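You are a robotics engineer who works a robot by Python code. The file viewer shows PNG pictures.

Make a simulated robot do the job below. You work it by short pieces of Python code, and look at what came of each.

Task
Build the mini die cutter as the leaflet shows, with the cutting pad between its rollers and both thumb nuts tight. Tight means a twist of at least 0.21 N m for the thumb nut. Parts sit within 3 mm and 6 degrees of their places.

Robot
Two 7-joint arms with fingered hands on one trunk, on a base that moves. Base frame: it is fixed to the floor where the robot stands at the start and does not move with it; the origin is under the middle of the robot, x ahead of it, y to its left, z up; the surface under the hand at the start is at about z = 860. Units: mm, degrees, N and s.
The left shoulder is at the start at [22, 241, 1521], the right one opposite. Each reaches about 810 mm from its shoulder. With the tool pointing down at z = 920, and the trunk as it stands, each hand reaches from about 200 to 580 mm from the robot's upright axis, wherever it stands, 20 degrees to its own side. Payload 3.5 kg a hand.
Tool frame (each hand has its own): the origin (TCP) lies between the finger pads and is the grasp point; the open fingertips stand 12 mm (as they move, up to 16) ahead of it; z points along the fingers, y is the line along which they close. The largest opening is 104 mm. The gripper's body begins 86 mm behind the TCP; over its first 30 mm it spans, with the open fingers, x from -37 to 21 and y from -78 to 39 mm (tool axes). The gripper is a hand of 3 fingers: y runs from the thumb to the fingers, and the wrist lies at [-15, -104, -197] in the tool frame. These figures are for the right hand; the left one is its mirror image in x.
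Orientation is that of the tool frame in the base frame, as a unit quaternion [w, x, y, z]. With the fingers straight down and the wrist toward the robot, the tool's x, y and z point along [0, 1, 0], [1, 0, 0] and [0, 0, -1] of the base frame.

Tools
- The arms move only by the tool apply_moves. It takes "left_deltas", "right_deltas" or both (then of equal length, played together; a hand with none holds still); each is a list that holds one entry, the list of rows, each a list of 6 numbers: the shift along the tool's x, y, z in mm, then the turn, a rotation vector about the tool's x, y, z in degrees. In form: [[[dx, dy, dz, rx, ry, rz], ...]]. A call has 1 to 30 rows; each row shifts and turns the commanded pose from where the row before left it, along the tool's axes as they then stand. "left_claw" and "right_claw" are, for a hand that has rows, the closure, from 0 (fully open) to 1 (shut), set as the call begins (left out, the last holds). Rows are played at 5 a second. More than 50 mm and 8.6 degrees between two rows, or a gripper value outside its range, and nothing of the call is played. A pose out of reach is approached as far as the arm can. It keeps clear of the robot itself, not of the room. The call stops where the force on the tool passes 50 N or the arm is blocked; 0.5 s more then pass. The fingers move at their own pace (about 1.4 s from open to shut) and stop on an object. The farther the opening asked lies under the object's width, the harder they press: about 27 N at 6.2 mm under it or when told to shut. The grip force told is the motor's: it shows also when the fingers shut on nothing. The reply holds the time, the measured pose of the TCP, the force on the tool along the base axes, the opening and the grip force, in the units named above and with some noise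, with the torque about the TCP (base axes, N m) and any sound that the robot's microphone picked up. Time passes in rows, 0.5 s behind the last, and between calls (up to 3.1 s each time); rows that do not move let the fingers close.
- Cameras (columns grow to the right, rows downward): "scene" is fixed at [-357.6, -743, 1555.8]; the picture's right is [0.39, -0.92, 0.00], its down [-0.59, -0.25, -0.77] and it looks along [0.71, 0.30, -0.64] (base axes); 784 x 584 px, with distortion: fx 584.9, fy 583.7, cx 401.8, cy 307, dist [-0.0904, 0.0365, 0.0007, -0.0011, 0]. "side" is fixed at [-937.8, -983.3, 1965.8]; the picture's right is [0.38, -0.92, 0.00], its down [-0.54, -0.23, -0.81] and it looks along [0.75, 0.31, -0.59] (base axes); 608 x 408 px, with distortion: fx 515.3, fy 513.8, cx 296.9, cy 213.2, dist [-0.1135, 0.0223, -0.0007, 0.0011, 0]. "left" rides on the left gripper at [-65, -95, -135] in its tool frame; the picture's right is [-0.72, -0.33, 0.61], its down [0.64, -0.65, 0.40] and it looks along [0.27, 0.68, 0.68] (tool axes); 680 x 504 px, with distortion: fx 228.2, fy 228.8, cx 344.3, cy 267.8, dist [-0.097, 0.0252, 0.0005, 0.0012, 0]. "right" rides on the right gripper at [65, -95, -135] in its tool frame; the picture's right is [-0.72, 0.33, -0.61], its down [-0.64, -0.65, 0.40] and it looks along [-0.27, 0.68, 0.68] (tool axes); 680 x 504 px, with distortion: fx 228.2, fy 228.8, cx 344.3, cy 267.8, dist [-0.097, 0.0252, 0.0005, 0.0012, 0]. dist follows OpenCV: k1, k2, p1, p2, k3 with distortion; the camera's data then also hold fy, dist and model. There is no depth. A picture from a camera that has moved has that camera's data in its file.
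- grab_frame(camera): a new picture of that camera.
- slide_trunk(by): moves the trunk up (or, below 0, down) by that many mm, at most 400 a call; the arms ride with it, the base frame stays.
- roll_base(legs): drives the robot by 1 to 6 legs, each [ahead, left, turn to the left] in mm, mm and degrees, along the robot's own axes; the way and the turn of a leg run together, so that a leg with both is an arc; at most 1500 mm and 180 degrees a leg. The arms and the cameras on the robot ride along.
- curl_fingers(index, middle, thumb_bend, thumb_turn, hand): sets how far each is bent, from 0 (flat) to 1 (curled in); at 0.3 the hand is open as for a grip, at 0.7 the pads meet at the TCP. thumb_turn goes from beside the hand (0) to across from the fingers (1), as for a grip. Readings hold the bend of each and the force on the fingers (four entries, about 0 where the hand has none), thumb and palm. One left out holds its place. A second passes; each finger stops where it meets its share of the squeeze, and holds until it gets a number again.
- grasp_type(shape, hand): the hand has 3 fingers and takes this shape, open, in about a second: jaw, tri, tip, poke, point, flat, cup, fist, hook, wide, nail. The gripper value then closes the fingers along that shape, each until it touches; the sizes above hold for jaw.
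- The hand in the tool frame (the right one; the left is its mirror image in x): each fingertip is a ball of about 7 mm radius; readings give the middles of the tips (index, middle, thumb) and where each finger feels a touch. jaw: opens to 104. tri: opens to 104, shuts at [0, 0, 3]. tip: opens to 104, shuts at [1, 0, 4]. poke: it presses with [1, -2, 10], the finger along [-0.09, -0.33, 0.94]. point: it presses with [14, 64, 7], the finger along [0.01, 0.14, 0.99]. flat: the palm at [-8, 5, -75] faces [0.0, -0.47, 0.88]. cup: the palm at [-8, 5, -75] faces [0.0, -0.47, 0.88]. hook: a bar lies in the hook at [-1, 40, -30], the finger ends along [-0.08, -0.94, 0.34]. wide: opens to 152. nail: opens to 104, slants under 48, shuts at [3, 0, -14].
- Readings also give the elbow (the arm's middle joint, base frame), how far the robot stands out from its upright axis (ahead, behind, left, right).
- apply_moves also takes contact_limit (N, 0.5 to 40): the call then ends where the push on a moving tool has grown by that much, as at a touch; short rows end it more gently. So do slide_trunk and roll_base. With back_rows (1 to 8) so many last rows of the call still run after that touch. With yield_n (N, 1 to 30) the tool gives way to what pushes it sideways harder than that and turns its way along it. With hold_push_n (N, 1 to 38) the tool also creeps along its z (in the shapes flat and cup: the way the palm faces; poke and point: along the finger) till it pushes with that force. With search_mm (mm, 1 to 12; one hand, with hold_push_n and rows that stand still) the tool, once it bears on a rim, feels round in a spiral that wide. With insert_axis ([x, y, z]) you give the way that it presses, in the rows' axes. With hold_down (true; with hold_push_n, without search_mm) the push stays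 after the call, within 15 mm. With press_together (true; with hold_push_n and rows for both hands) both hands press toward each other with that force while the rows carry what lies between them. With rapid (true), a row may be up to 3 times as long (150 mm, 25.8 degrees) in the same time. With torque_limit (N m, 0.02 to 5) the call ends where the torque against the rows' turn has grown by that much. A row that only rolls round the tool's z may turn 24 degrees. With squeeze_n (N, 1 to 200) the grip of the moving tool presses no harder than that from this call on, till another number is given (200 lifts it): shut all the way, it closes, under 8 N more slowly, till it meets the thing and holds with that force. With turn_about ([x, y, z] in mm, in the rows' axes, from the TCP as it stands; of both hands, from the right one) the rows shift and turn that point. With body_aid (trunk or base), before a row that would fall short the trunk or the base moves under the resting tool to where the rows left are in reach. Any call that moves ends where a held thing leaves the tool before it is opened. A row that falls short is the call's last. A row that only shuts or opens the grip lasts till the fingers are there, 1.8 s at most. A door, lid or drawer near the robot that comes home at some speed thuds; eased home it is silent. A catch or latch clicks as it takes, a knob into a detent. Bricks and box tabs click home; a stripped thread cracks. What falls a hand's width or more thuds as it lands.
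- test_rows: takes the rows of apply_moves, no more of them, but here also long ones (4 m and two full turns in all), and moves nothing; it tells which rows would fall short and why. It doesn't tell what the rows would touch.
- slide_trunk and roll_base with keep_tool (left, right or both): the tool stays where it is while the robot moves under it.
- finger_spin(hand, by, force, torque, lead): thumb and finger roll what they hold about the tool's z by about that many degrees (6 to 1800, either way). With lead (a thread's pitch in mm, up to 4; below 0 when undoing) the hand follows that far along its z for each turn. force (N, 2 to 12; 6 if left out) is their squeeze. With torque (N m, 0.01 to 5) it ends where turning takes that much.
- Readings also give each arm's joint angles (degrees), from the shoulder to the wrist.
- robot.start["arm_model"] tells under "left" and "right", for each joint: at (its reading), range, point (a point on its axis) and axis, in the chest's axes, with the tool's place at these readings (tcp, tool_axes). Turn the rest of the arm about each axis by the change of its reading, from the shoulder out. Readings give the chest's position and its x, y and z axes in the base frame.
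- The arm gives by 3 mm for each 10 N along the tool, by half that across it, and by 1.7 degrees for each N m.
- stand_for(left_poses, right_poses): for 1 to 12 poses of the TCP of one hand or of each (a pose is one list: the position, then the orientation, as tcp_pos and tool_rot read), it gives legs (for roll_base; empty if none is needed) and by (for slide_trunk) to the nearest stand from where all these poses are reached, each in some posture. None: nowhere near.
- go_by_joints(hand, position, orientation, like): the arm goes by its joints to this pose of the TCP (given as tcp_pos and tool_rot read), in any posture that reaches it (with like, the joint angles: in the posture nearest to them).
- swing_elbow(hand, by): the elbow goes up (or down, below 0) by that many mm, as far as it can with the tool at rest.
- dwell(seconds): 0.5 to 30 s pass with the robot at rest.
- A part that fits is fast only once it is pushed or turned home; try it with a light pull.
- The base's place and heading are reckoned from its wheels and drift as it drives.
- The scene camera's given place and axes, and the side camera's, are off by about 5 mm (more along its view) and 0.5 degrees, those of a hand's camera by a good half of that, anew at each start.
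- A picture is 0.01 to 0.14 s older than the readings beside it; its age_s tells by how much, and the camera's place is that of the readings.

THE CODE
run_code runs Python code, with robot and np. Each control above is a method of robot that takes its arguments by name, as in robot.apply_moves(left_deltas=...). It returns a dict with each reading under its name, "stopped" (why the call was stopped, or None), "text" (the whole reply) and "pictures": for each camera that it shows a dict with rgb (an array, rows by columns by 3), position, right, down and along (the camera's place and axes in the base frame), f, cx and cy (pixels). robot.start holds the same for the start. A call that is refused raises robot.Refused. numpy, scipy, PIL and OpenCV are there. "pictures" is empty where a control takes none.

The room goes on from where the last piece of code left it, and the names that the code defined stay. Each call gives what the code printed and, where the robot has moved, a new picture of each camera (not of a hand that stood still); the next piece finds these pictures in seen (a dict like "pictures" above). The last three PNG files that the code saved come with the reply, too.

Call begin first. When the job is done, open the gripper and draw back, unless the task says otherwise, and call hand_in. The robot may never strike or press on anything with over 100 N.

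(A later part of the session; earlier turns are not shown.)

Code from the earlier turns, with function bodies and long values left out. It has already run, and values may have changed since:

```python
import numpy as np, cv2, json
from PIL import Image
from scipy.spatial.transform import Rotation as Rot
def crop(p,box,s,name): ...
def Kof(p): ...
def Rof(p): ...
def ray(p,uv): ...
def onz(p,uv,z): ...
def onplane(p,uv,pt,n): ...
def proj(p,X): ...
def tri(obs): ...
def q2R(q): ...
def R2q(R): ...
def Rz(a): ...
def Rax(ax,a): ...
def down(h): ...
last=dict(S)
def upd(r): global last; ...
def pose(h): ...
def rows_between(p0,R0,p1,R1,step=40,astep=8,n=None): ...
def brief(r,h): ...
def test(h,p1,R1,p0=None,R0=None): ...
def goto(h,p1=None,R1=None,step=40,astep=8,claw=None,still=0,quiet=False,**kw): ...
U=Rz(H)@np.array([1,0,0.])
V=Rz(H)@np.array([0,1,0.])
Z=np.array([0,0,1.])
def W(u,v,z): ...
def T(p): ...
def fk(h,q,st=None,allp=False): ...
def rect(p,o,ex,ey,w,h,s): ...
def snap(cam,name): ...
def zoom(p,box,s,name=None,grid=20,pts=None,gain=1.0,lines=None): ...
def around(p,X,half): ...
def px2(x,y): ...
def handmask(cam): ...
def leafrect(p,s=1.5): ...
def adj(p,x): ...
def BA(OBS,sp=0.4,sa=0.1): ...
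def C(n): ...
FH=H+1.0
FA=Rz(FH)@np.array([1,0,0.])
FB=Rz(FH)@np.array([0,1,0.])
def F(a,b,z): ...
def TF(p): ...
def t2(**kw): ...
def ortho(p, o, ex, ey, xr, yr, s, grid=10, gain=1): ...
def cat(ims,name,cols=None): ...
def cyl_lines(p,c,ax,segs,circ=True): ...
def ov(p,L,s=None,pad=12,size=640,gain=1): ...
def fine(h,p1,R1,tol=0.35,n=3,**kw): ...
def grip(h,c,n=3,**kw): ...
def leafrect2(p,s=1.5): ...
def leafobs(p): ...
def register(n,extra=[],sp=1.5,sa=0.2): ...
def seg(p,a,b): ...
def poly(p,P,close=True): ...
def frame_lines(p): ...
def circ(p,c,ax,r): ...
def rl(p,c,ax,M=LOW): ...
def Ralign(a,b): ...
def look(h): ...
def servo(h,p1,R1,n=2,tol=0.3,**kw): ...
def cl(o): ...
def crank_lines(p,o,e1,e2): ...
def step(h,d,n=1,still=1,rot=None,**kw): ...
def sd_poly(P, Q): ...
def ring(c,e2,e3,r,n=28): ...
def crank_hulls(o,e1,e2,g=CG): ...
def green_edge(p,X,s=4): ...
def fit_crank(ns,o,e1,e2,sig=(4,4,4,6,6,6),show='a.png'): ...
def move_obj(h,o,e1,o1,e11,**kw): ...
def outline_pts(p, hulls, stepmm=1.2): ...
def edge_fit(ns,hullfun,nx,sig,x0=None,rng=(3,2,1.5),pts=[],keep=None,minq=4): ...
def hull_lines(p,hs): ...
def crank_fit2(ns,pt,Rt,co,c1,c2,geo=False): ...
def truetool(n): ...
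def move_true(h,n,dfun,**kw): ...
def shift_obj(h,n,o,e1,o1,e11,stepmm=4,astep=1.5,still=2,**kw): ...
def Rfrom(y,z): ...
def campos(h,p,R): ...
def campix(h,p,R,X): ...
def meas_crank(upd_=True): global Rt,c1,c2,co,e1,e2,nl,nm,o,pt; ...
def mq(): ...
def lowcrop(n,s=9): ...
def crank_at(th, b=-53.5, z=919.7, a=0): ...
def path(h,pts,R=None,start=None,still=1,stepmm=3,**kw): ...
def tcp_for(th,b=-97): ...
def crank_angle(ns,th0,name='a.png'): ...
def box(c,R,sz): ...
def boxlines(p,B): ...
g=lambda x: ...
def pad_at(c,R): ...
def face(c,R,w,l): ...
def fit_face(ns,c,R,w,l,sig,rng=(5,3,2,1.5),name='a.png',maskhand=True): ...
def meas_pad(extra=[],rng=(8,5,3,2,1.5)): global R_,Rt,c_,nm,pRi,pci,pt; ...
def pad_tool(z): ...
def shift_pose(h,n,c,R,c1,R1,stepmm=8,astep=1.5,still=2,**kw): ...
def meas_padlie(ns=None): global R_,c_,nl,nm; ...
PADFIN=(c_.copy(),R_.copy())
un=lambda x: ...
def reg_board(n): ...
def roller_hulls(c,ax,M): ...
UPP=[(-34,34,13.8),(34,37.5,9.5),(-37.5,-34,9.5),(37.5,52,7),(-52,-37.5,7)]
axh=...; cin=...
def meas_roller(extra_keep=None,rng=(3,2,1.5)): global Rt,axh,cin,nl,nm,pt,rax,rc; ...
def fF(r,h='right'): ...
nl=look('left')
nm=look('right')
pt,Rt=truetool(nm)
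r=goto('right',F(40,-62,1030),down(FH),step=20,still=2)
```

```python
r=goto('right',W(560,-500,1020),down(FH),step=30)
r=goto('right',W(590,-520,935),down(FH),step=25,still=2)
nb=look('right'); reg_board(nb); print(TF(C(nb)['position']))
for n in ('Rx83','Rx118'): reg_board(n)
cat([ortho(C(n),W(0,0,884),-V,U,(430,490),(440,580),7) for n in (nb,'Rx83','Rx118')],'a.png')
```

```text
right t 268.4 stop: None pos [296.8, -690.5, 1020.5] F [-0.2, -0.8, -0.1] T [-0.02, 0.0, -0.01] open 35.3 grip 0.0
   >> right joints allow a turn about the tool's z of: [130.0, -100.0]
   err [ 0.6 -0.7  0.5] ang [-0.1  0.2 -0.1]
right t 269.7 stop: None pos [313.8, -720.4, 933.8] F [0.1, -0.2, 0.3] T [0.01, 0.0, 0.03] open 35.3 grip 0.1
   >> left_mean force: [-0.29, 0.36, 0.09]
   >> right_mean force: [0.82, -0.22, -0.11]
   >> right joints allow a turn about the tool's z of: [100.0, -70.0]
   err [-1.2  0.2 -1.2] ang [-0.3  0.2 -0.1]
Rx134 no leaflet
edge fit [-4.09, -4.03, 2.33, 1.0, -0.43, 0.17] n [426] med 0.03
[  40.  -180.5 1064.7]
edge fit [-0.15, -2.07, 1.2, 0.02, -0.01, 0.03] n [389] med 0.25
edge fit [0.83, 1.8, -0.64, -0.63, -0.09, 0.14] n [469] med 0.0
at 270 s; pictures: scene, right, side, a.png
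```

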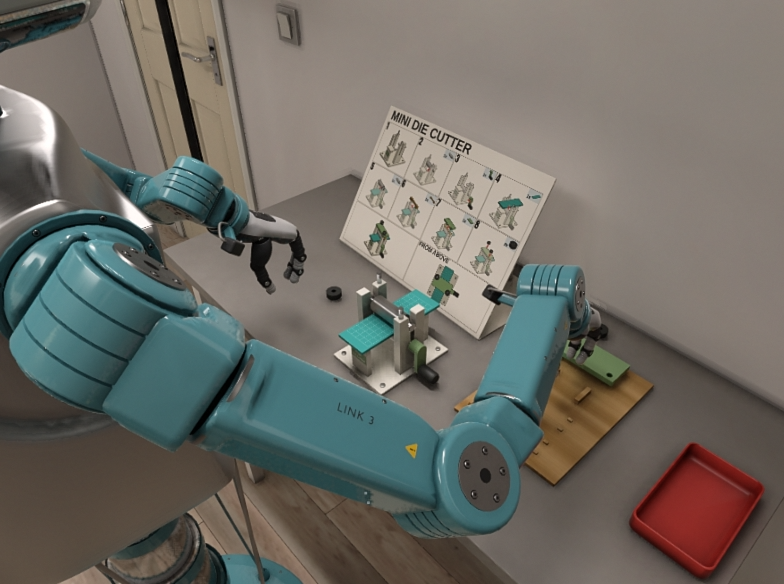

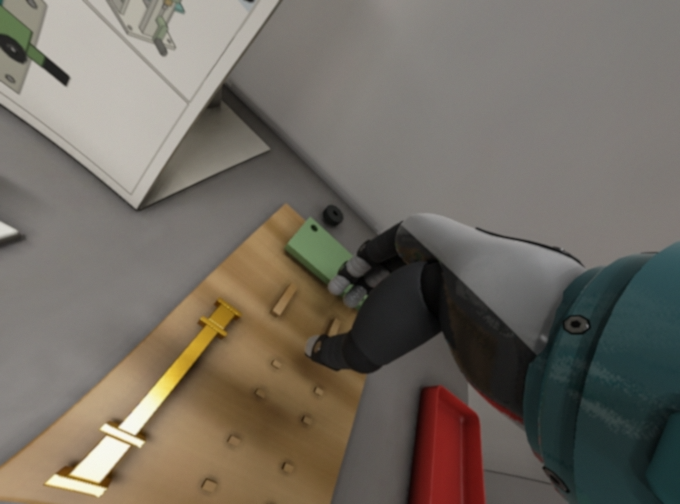

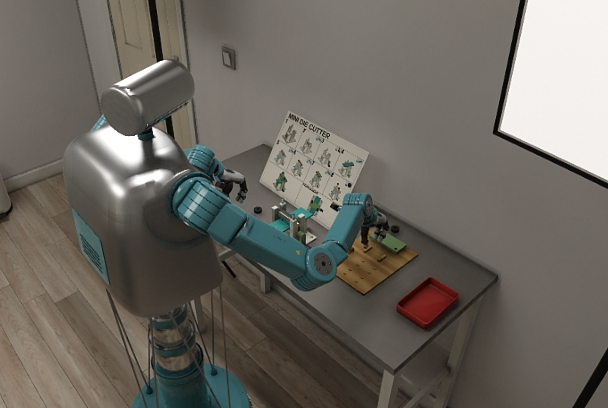

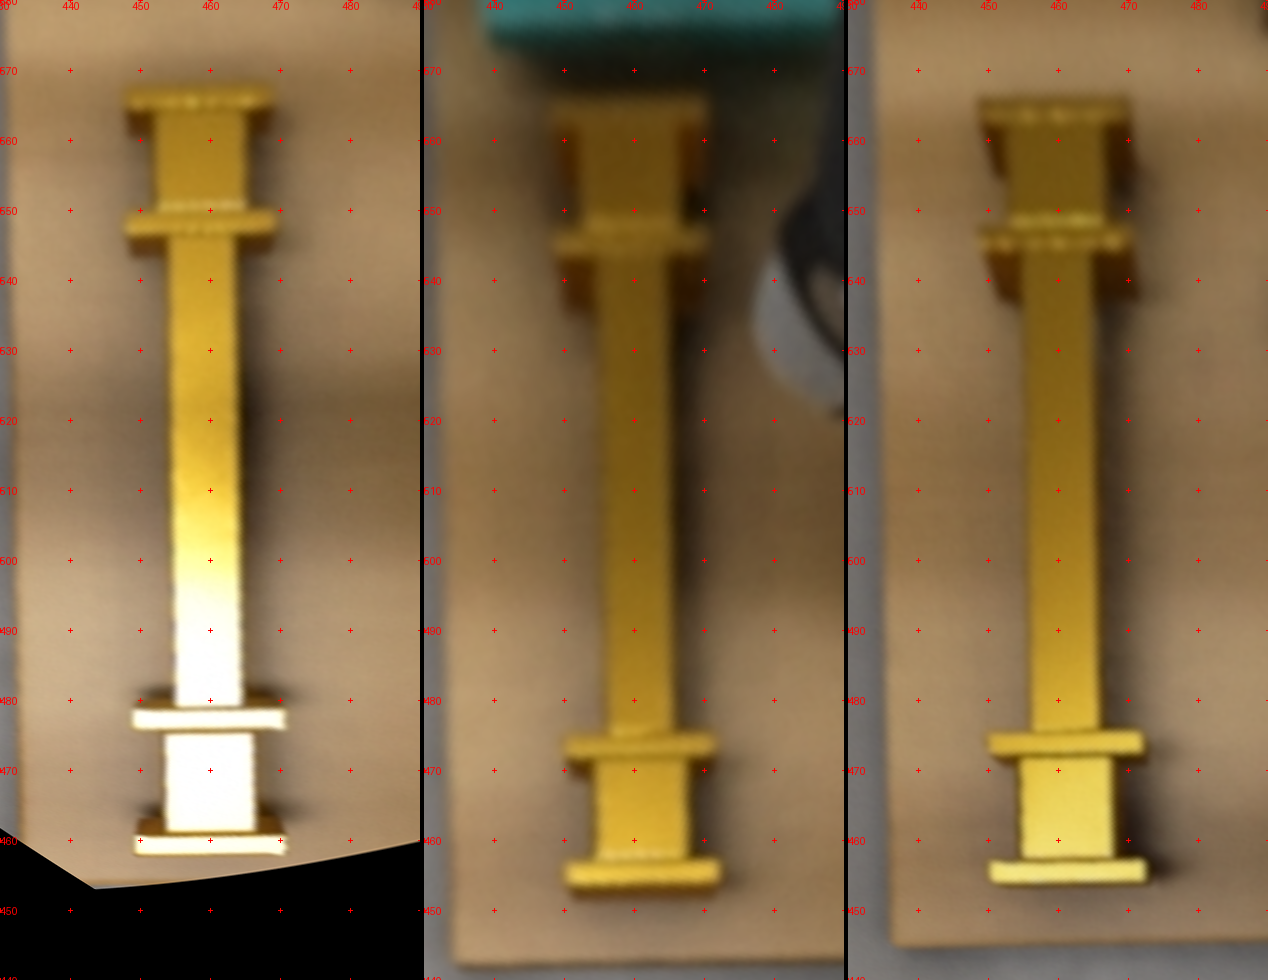

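```python
BC=W(509.7,-460.2,884); BR=Rz(FH)   # local x along the bar
def bar_hulls(c,R):
    hs=[box(c+R@np.array([0,0,-4.5]),R,(70,9.7,9))]
    for sg in (1,-1):
        hs.append(box(c+R@np.array([sg*45.2,0,-8.8]),R,(15,13.5,17.6)))
        for s in (36.2,54.2): hs.append(box(c+R@np.array([sg*s,0,-8.8]),R,(3,22,17.6)))
    return hs
def bar_top(c,R):
    P=[(-55.7,11),(-52.7,11),(-52.7,6.7),(-37.7,6.7),(-37.7,11),(-34.7,11),(-34.7,4.85)]
    P=P+[(-x,y) for x,y in P[::-1]]; P=P+[(x,-y) for x,y in P[::-1]]
    return [c+R@np.array([x,y,0]) for x,y in P]
tg=BC-Z*1.3; Rb=down(FH+90)
r=goto('right',W(540,-480,990),down(FH+20),step=25,claw=cl(26))
r=goto('right',tg+Z*90,Rb,step=25,astep=7)
r=goto('right',tg+Z*25,Rb,step=15,still=2); print(r['right_joint angles'],r['right_fingertips'])
nm=look('right'); nl=look('left')
cat([ov(C(n),poly(C(n),bar_top(BC,BR)),gain=1.3) for n in (nm,'R1',nl,'L3')],'a.png',2)
print(TF(truetool(nm)[0])-TF(tg))
```

```text
right t 271.0 stop: None pos [286.9, -664.0, 990.1] F [-1.4, -0.6, -0.4] T [0.0, 0.03, -0.03] open 26.6 grip 0.1
   >> right joints allow a turn about the tool's z of: [160.0, -100.0]
   err [ 0.4 -0.8  0.1] ang [ 0.2 -0.2  0.7]
right t 273.5 stop: None pos [268.2, -631.1, 974.5] F [-0.3, -0.5, -0.1] T [-0.04, -0.02, -0.02] open 26.6 grip 0.1
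   >> right joints allow a turn about the tool's z of: [150.0, -60.0]
   err [0.7 1.4 1.8] ang [ 0.2 -0.4 -0.4]
right t 275.0 stop: None pos [266.7, -632.5, 906.9] F [0.1, -0.2, 0.1] T [-0.02, -0.01, 0.01] open 26.6 grip 0.1
   >> left_mean force: [-0.22, 0.22, 0.0]
   >> right_mean force: [0.41, 0.09, -0.48]
   >> right joints allow a turn about the tool's z of: [230.0, -30.0]
   err [-0.8 -0.  -0.8] ang [ 0.1 -0.  -0.2]
[50.7, 31.3, -43.2, 60.7, 85.8, -80.1, -79.7] [[5.8, 19.8, 3.3], [-10.8, 20.0, 4.4], [0.2, -20.3, 2.5]]
Rx135 22 rms 0.18 shift(frame axes) [1.49, 3.57, -0.21] rot [-0.08, 0.03, 0.01]
Lx136 58 rms 0.05 shift(frame axes) [-0.16, -0.05, 0.2] rot [0.02, 0.08, -0.11]
[-0.2  2.  23.1]
at 275 s; pictures: scene, right, side, a.png
```

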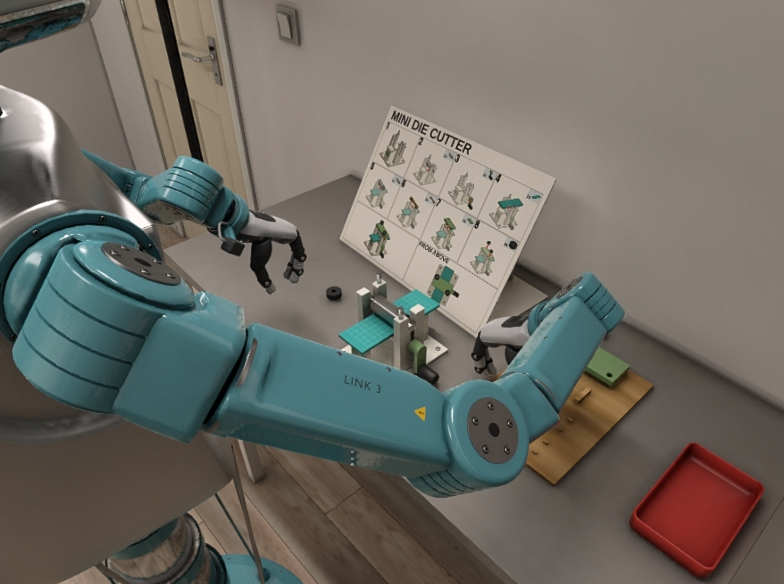

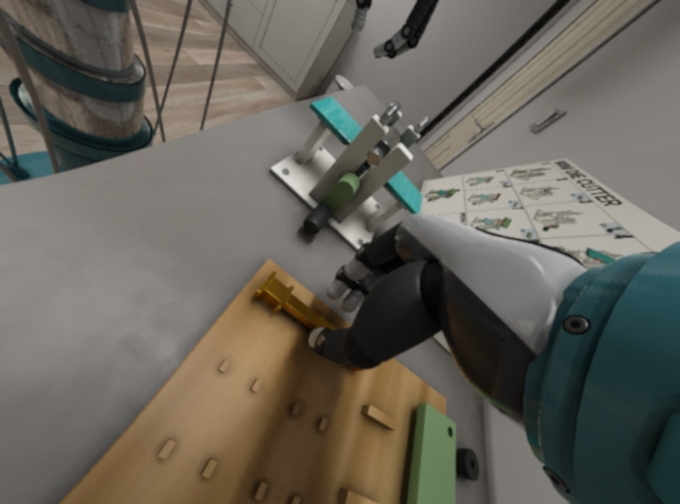

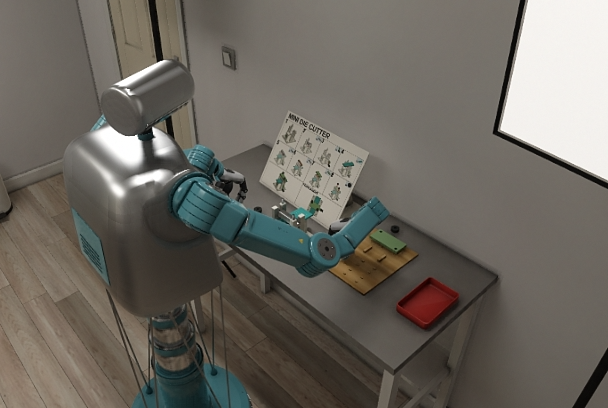

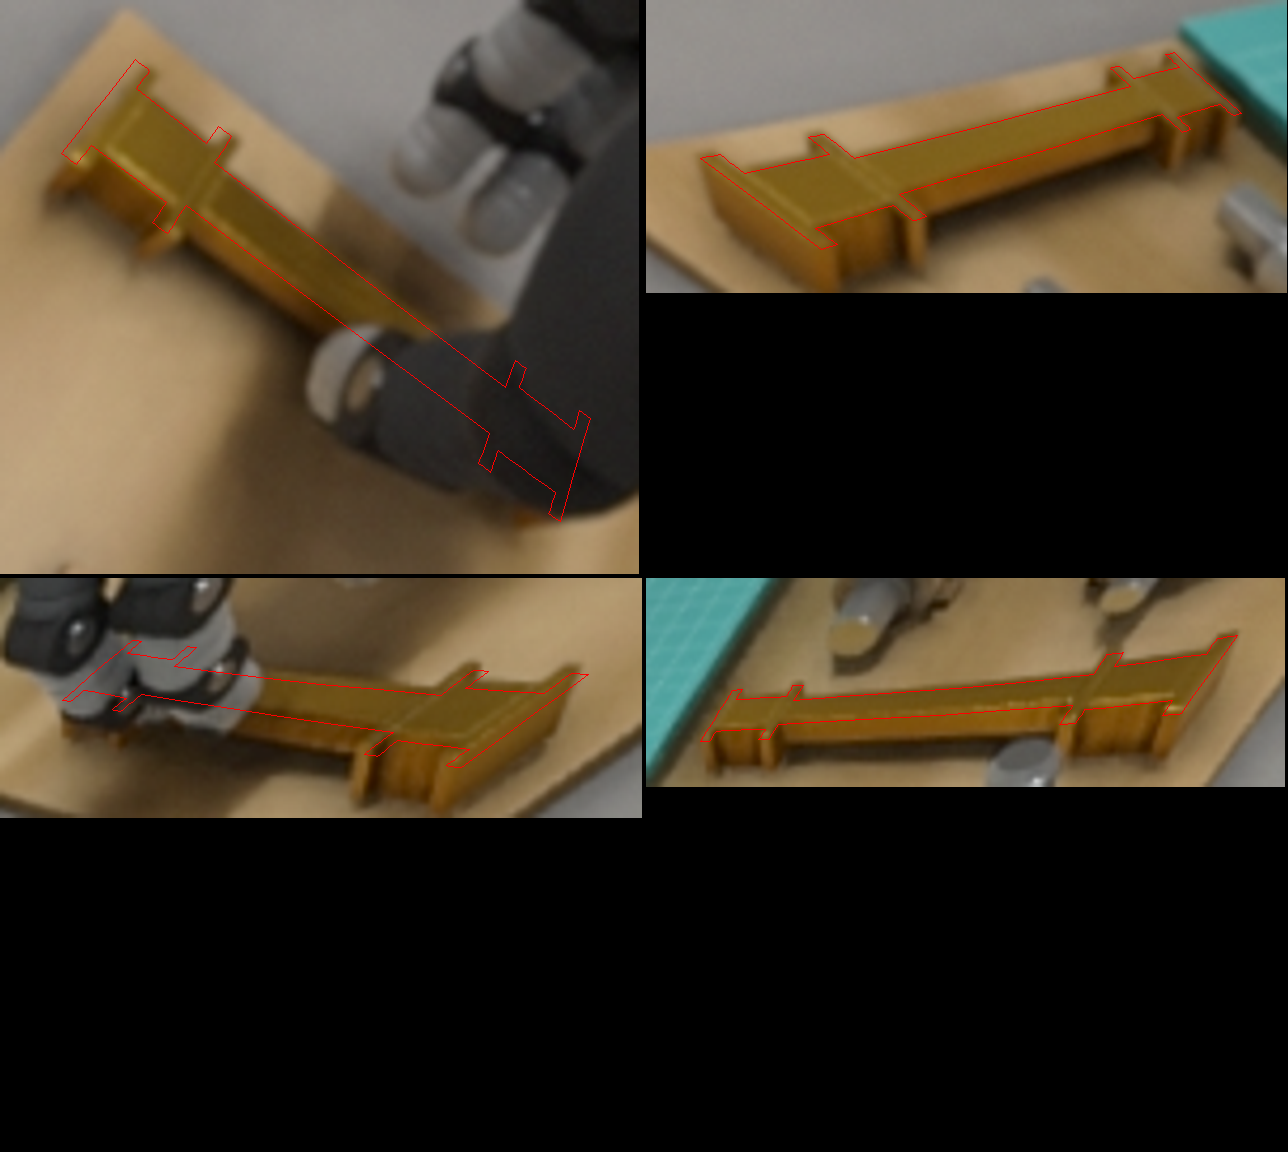

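```python
n=look('right'); pt,Rt=truetool(n); print(TF(pt)-TF(tg), np.degrees(Rot.from_matrix(Rt@Rb.T).as_rotvec()))
p=C(n)
Image.fromarray(p['rgb']).save('a.png')
ov(p,poly(p,bar_top(BC,BR)),pad=40,size=900).save('b.png')
print(last['right_fingertips'])
```

```text
Rx137 21 rms 0.18 shift(frame axes) [1.45, 3.55, -0.16] rot [-0.08, 0.02, 0.02]
[-0.2  2.  23.2] [-0.  -0.  -0.4]
[[5.8, 19.8, 3.3], [-10.8, 20.0, 4.4], [0.2, -20.3, 2.5]]
at 275 s; pictures: a.png, b.png
```

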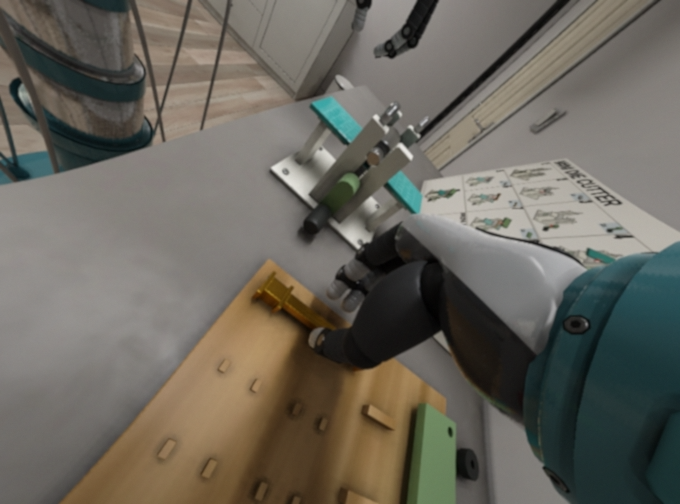

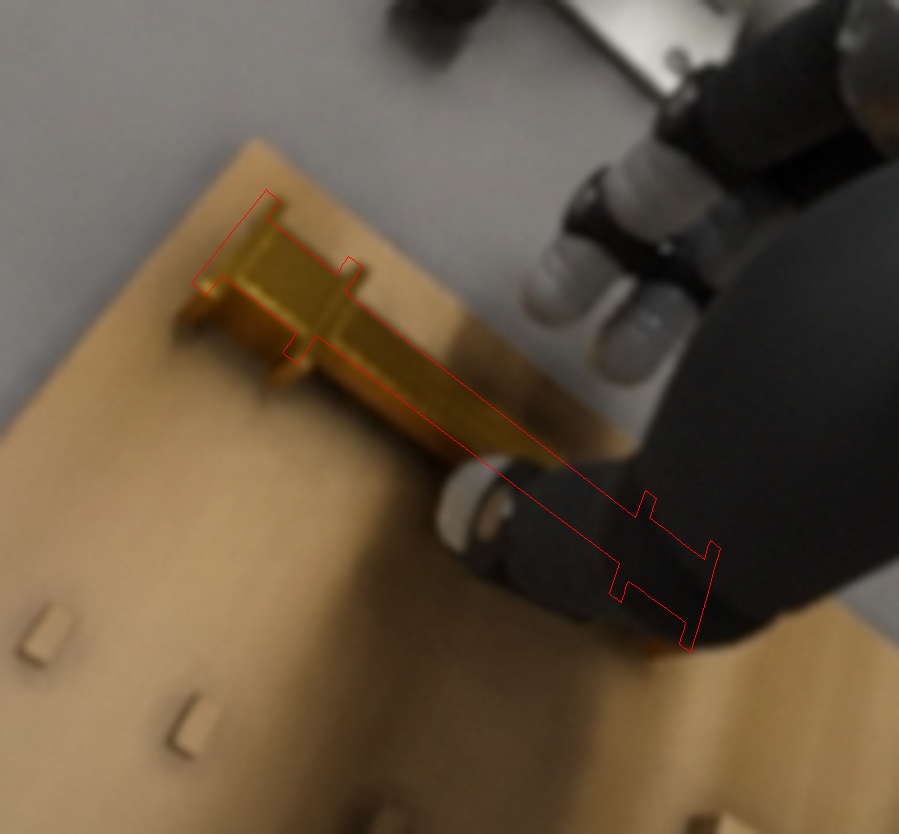

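```python
r=step('right',tg-pt+FA*0.8,n=6,still=2,contact_limit=4); brief(r,'right')
n=look('right'); pt,Rt=truetool(n); print(TF(pt)-TF(tg), np.degrees(Rot.from_matrix(Rt@Rb.T).as_rotvec()))
p=C(n)
ov(p,poly(p,bar_top(BC,BR)),pad=40,size=900).save('b.png')
```

```text
right t 276.8 stop: None pos [267.8, -634.4, 884.7] F [-0.3, -0.3, -0.3] T [-0.04, 0.04, -0.01] open 26.6 grip 0.1
   >> left_mean force: [-0.1, 0.32, -0.31]
   >> right_mean force: [0.28, 0.0, -0.3]
   >> right joints allow a turn about the tool's z of: [220.0, -30.0]
Rx138 28 rms 0.16 shift(frame axes) [0.38, 4.16, -1.3] rot [0.07, -0.08, 0.0]
[1.9 0.9 1. ] [-0.1  0.1  0. ]
at 277 s; pictures: scene, right, side, b.png
```

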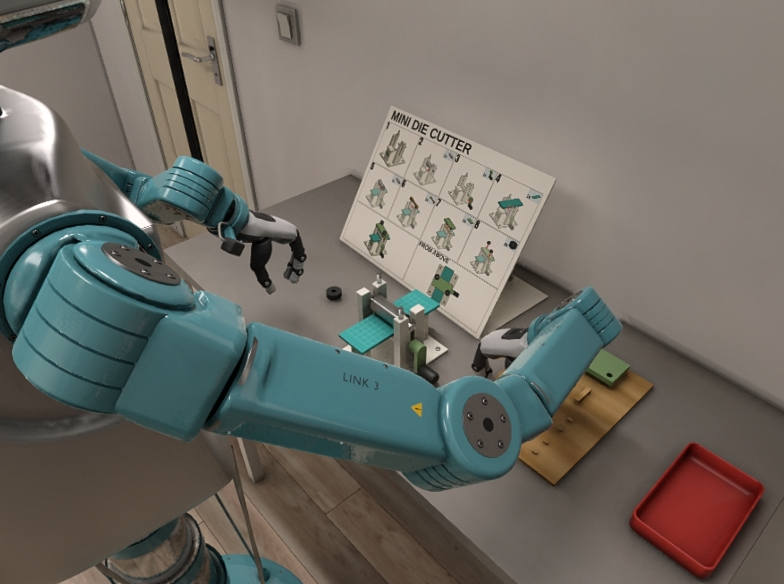

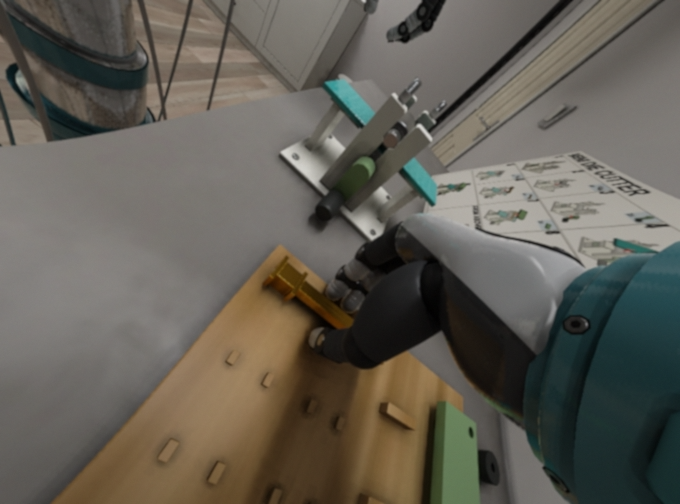

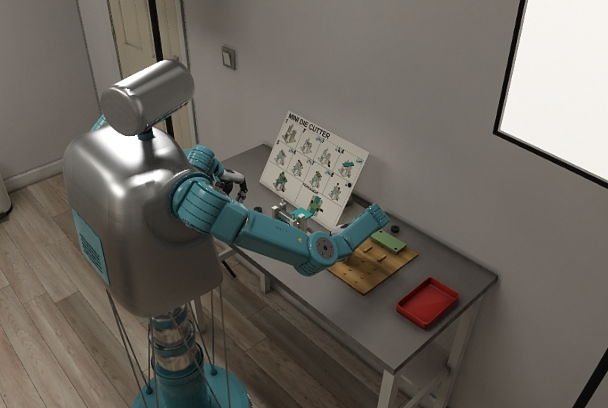

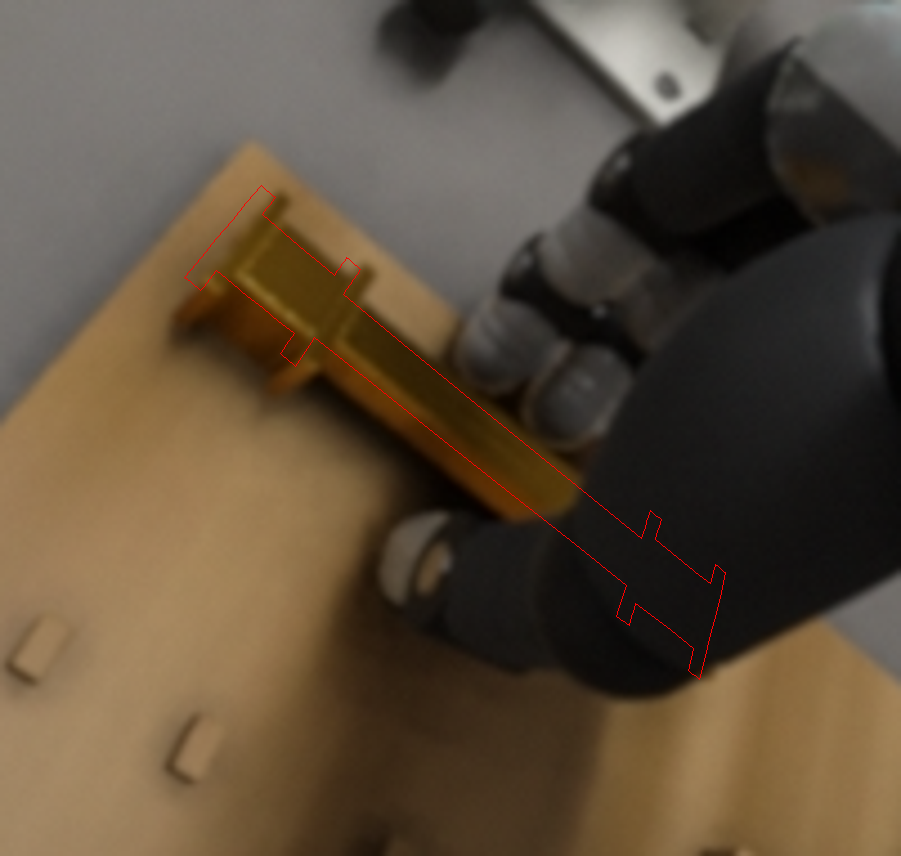

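```python
r=step('right',-Z*0.8,n=1,still=1); 
r=grip('right',1.0,n=6,squeeze_n=8)
r=grip('right',1.0,n=3,squeeze_n=18)
n=look('right'); p=C(n)
ov(p,poly(p,bar_top(BC,BR)),pad=40,size=900).save('b.png')
```

```text
right t 279.7 stop: None pos [267.4, -634.0, 882.7] F [-0.5, -0.1, -0.1] T [-0.01, -0.03, -0.04] open 7.0 grip 7.9
   >> left_mean force: [0.18, -0.03, 0.19]
   >> right_mean force: [0.14, -0.06, 0.13]
   >> right_touch: [[5.6, 3.7, 3.6], [-9.3, 3.9, 3.9], [-0.2, -6.7, 3.4]]
   >> right joints allow a turn about the tool's z of: [220.0, -30.0]
   tips [[6.0, 9.2, 3.5], [-10.1, 9.3, 3.8], [0.1, -11.3, 3.6]] ff [4.4, 2.6, 0.1, 0.0, 7.2, 0.0]
right t 280.4 stop: None pos [267.6, -633.9, 882.9] F [-0.3, 0.4, -0.8] T [0.01, -0.01, 0.01] open 5.1 grip 17.6
   >> left_mean force: [0.27, 0.22, 0.13]
   >> right_mean force: [0.12, 0.01, -0.21]
   >> right_touch: [[6.3, 3.3, 4.1], [-10.9, 4.0, 3.6], [0.2, -6.1, 2.4]]
   >> right joints allow a turn about the tool's z of: [220.0, -30.0]
   tips [[7.0, 7.8, 3.6], [-10.9, 8.6, 4.1], [-0.4, -10.9, 2.4]] ff [10.2, 6.1, 0.1, 0.1, 16.1, 0.0]
Rx139 28 rms 0.14 shift(frame axes) [1.01, 3.73, 0.52] rot [-0.04, -0.0, 0.04]
at 280 s; pictures: scene, right, side, b.png
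```

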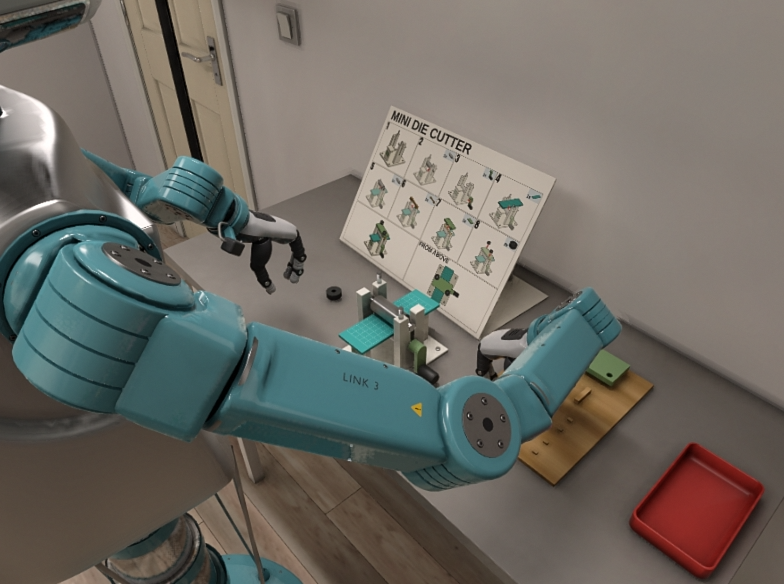

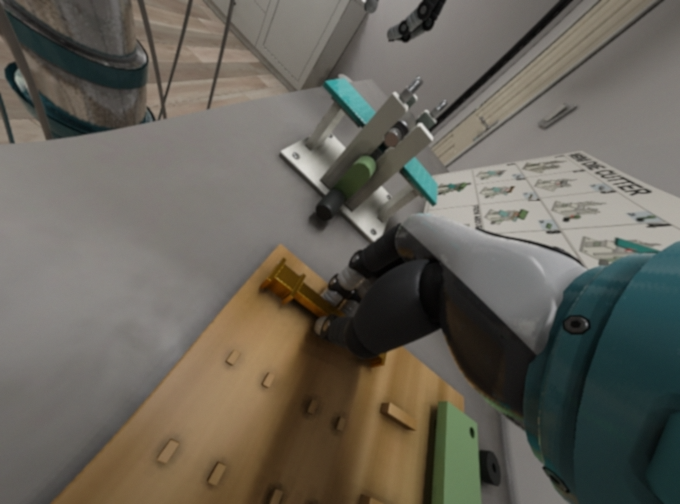

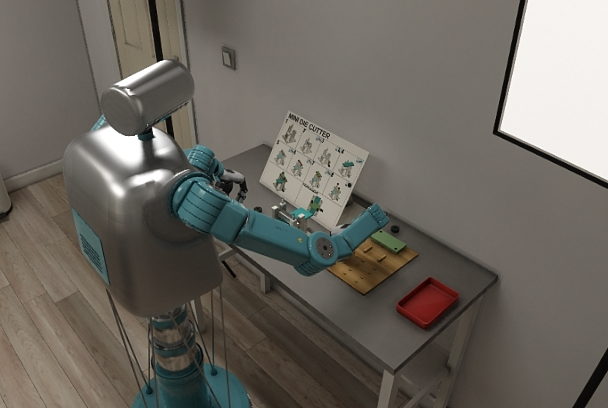

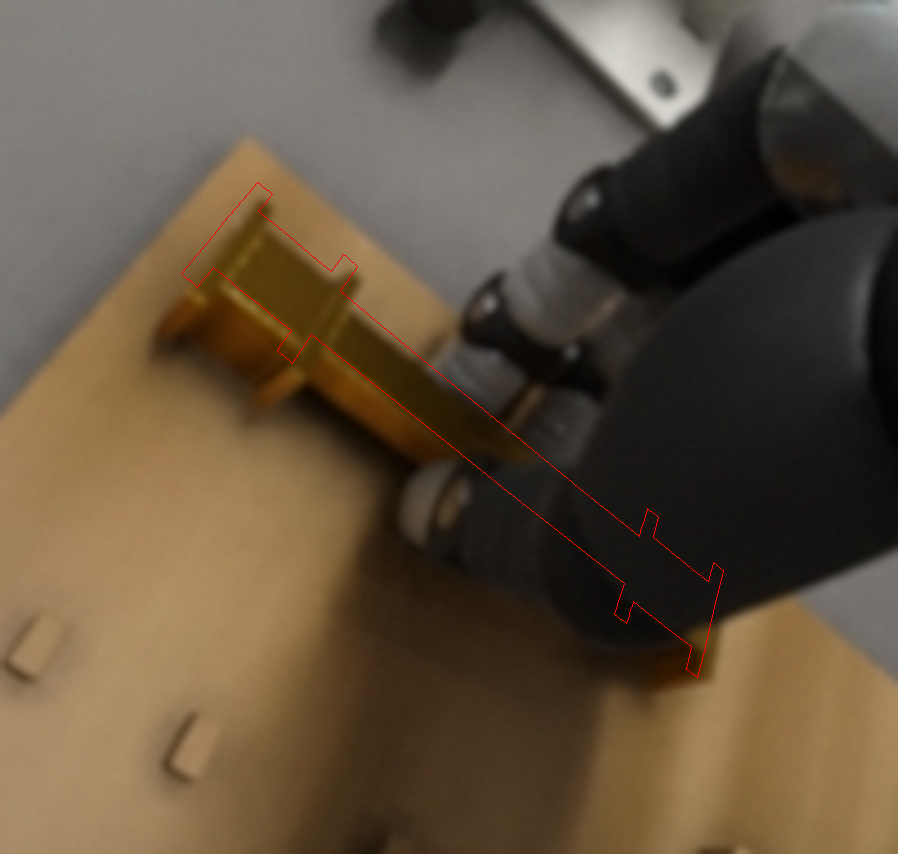

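```python
r=step('right',Z*24,n=4,still=1); brief(r,'right')
r=step('right',Z*60,n=4,still=2); brief(r,'right'); print(r['right_fingertips'])
n=look('right'); p=C(n); pt,Rt=truetool(n)
ov(p,poly(p,bar_top(pt+Z*1.3,BR)),pad=40,size=900).save('b.png')
```

```text
right t 281.6 stop: None pos [266.8, -634.5, 906.8] F [-0.3, 0.1, -0.8] T [0.01, 0.02, -0.01] open 5.2 grip 17.9
   >> right_touch: [[5.0, 4.2, 3.7], [-10.7, 4.0, 4.1], [-0.2, -6.0, 3.0]]
   >> right joints allow a turn about the tool's z of: [230.0, -30.0]
right t 282.9 stop: None pos [267.9, -635.1, 966.2] F [0.2, -0.6, -1.6] T [0.07, 0.0, -0.02] open 5.2 grip 18.0
   >> left_mean force: [-0.08, -0.07, -0.04]
   >> right_mean force: [-0.51, 0.1, -1.21]
   >> right_touch: [[4.9, 4.0, 4.2], [-11.6, 3.9, 3.9], [0.5, -5.8, 2.5]]
   >> right joints allow a turn about the tool's z of: [150.0, -50.0]
[[4.9, 8.9, 4.0], [-10.9, 8.6, 4.1], [-0.4, -10.9, 2.4]]
Rx140 11 rms 0.2 shift(frame axes) [0.04, 1.35, -0.9] rot [-0.04, 0.04, 0.1]
at 283 s; pictures: scene, right, side, b.png
```

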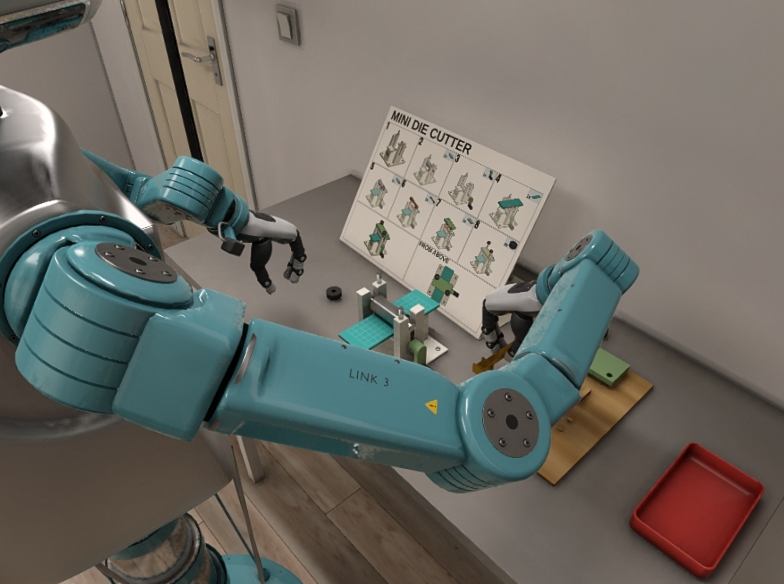

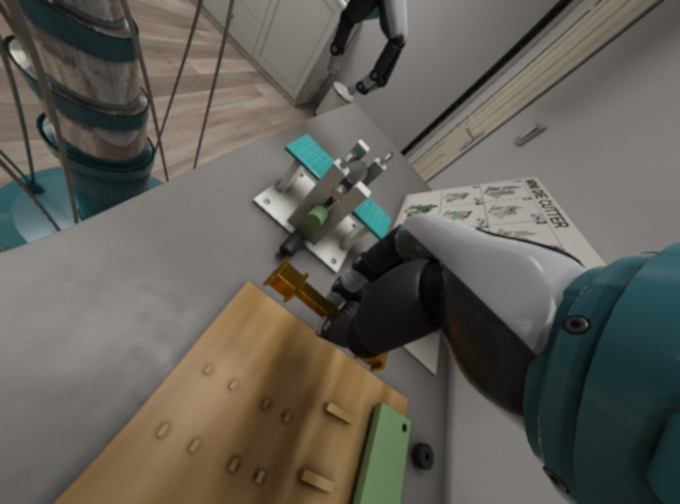

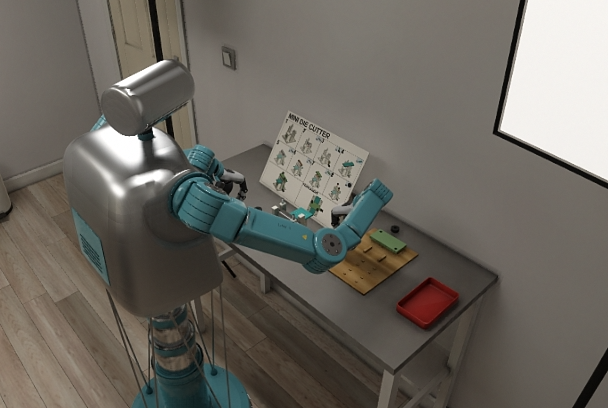

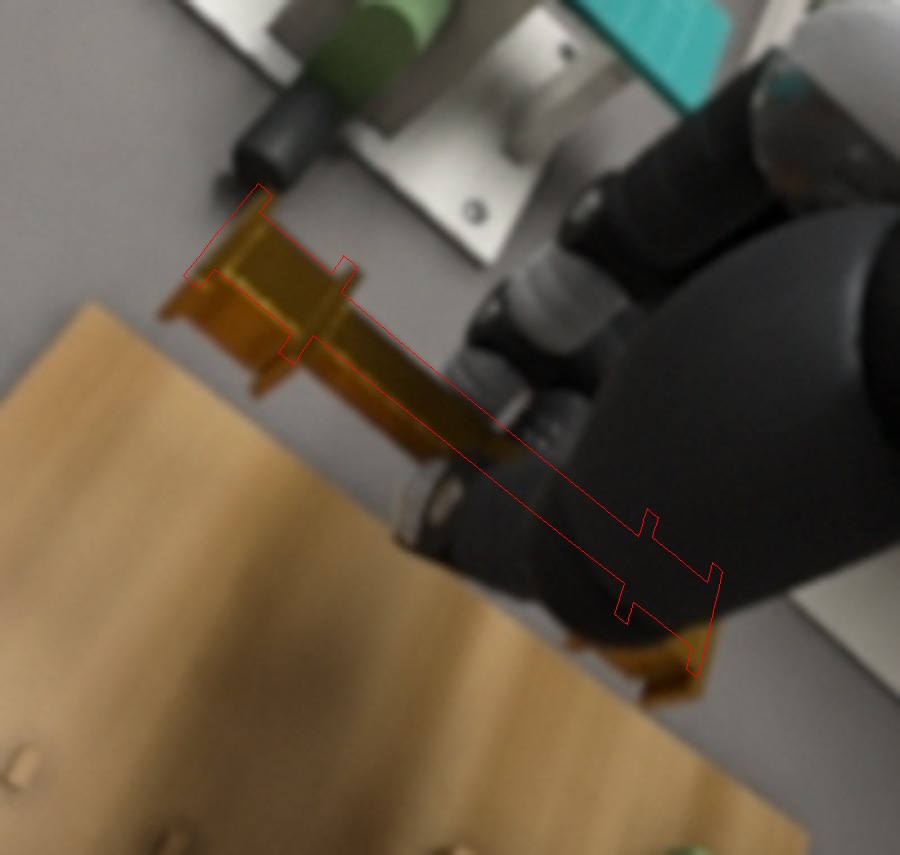

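```python
p,R=pose('right'); print(TF(p))
r=goto('right',F(20,-170,1045),down(FH+45),step=20,astep=7)
r=goto('right',F(0,-100,1045),down(FH),step=20,astep=7)
r=goto('right',F(0,0,1040),down(FH),step=15,astep=7,still=3)
print(r['right_fingertips'])
nR=look('right'); nL=look('left')
pt,Rt=truetool(nR); print(TF(pt), np.degrees(Rot.from_matrix(Rt@down(FH).T).as_rotvec()))
BR2=Rz(FH+90); c=pt+Z*0.5
cat([ov(C(n),poly(C(n),bar_top(c,BR2))+hull_lines(C(n),bar_hulls(c,BR2))*0,pad=30,size=800) for n in (nR,nL)],'a.png')
```

```text
[  53.5 -189.4  966.2]
right t 284.8 stop: None pos [246.1, -602.4, 1046.7] F [-0.2, 1.4, -0.9] T [-0.01, -0.02, -0.02] open 5.2 grip 18.2
   >> right_touch: [[4.6, 4.2, 4.0], [-11.3, 4.1, 4.0], [0.3, -5.6, 2.1]]
   >> right joints allow a turn about the tool's z of: [160.0, -170.0]
   err [0.9 1.3 1.7] ang [-0.2 -0.  -0.4]
right t 286.7 stop: None pos [255.9, -532.2, 1044.1] F [-0.5, 0.3, -0.8] T [0.0, 0.0, 0.04] open 5.2 grip 18.2
   >> right_touch: [[5.3, 4.1, 4.5], [-10.4, 3.8, 4.0], [-0.6, -5.5, 2.6]]
   >> right joints allow a turn about the tool's z of: [20.0, -230.0]
   err [ 0.5 -0.6 -0.9] ang [0.1 0.1 0.2]
right t 288.8 stop: None pos [294.2, -440.3, 1040.9] F [-0.3, -0.2, -1.0] T [0.0, 0.01, -0.02] open 5.2 grip 18.0
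   >> left_mean force: [-0.03, 0.06, -0.42]
   >> right_mean force: [0.19, -0.03, -1.88]
   >> right_touch: [[5.3, 4.2, 3.2], [-10.3, 3.8, 4.2], [-1.0, -5.8, 2.8]]
   >> right joints allow a turn about the tool's z of: [100.0, -220.0]
   err [-1.9 -0.   0.9] ang [0.1 0.1 0.3]
[[5.3, 8.5, 3.9], [-10.9, 8.6, 4.1], [-1.0, -10.9, 2.4]]
Rx141 41 rms 0.1 shift(frame axes) [-0.17, -0.69, -0.78] rot [-0.02, -0.13, -0.04]
Lx142 48 rms 0.12 shift(frame axes) [-0.26, -0.0, 0.15] rot [0.04, 0.09, -0.12]
[  -0.3   -1.6 1040.7] [0.  0.1 0.5]
at 289 s; pictures: scene, right, side, a.png
```

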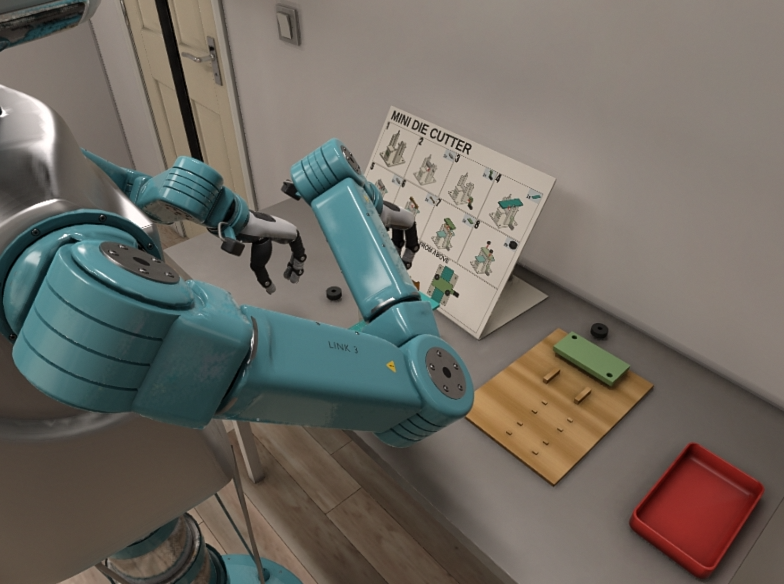

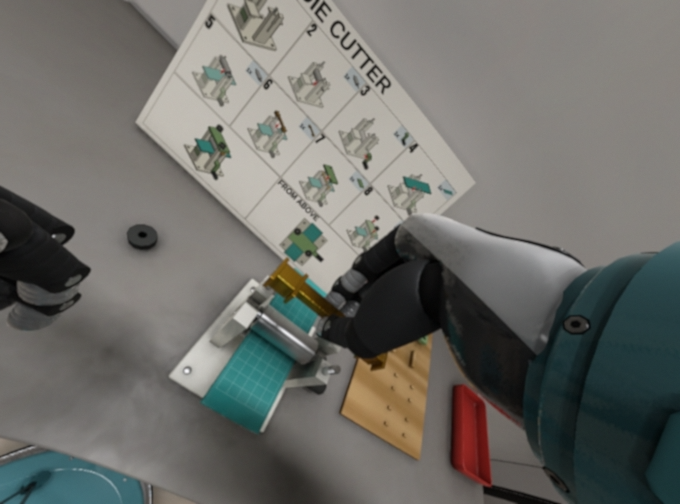

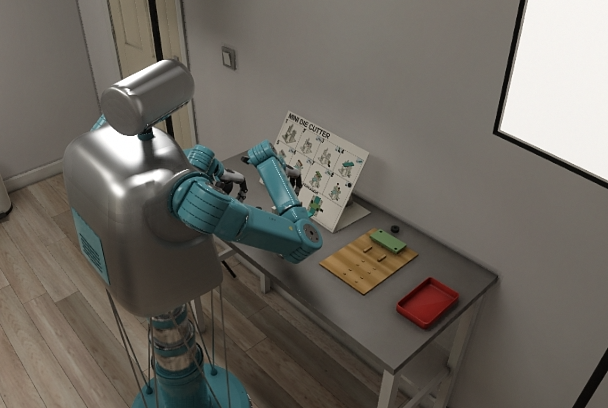

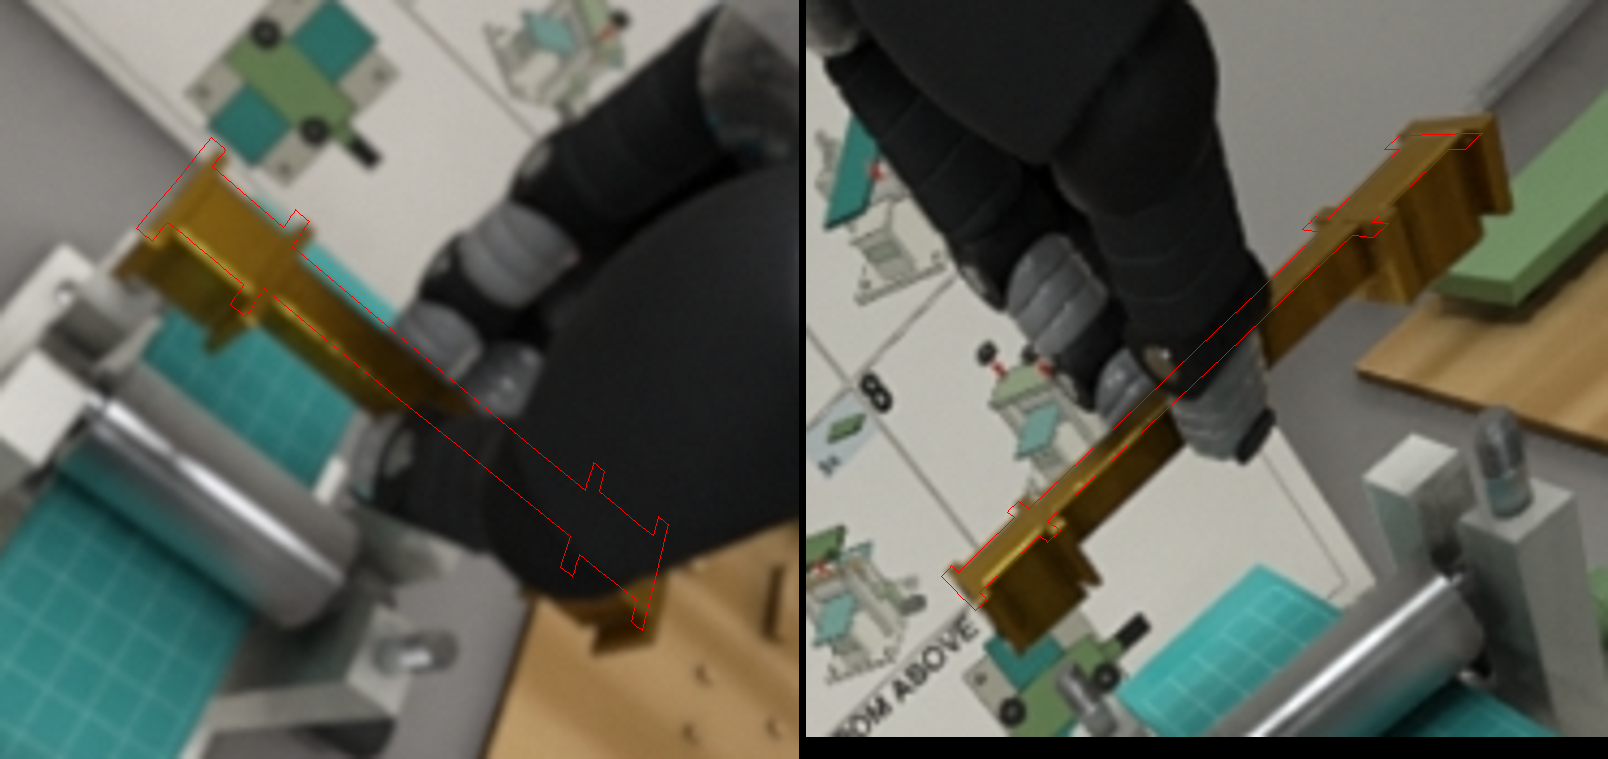

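```python
def bar_hulls2(c,R,sh=np.zeros(6)):
    hs=[box(c+R@np.array([0,0,-4.5-sh[0]/2]),R,(70,9.7+sh[1],9+sh[0]))]
    for sg in (1,-1):
        hs.append(box(c+R@np.array([sg*45.2,0,-8.8-sh[2]/2]),R,(15,13.5+sh[3],17.6+sh[2])))
        for s in (36.2-sh[5],54.2+sh[5]): hs.append(box(c+R@np.array([sg*s,0,-8.8-sh[2]/2]),R,(3,22+sh[4],17.6+sh[2])))
    return hs
def meas_bar(ns,c,R,fitshape=False,rng=(4,3,2,1.5),name='a.png'):
    un=lambda x:(c+R@x[:3],R@Rot.from_rotvec(np.radians(x[3:6])).as_matrix())
    def keep(ip,X,q):
        L=(X-c)@R
        if ns[ip][0]=='R': return (L[:,0]>14)|((L[:,0]<-40)&(L[:,2]<-9))|((L[:,0]<-53)&(L[:,1]>0))
        return (L[:,0]>14)|(L[:,0]<-20)
    if fitshape:
        x=edge_fit(ns,lambda x:bar_hulls2(*un(x),x[6:]),12,[3,3,3,5,5,5]+[1]*6,rng=rng,keep=keep); sh=x[6:]
    else:
        sh=BSH; x=edge_fit(ns,lambda x:bar_hulls2(*un(x),sh),6,[3,3,3,5,5,5],rng=rng,keep=keep)
    c1,R1=un(x)
    print('bar centre',TF(c1),'rot(frame a,b,z)',np.degrees(Rot.from_matrix(R1@BR2.T).as_rotvec())@np.c_[FA,FB,Z],'ends',TF(c1+R1[:,0]*45.2),TF(c1-R1[:,0]*45.2))
    if name: cat([ov(C(n),hull_lines(C(n),bar_hulls2(c1,R1,sh)),pad=20,size=800) for n in ns],name)
    return c1,R1,sh
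BSH=np.zeros(6)
c1,R1,sh=meas_bar([nR,nL],pt-FB*2+Z*0.8,BR2,True)
```

```text
edge fit [0.28, 1.36, 0.84, 2.23, 0.23, -0.48, -0.13, -0.84, -0.5, -0.72, -0.02, -0.14] n [128, 165] med 0.17
bar centre [  -1.7   -3.3 1042.4] rot(frame a,b,z) [-0.2  2.2 -0.5] ends [  -1.3   41.9 1042.2] [  -2.1  -48.5 1042.5]
at 289 s; pictures: a.png
```

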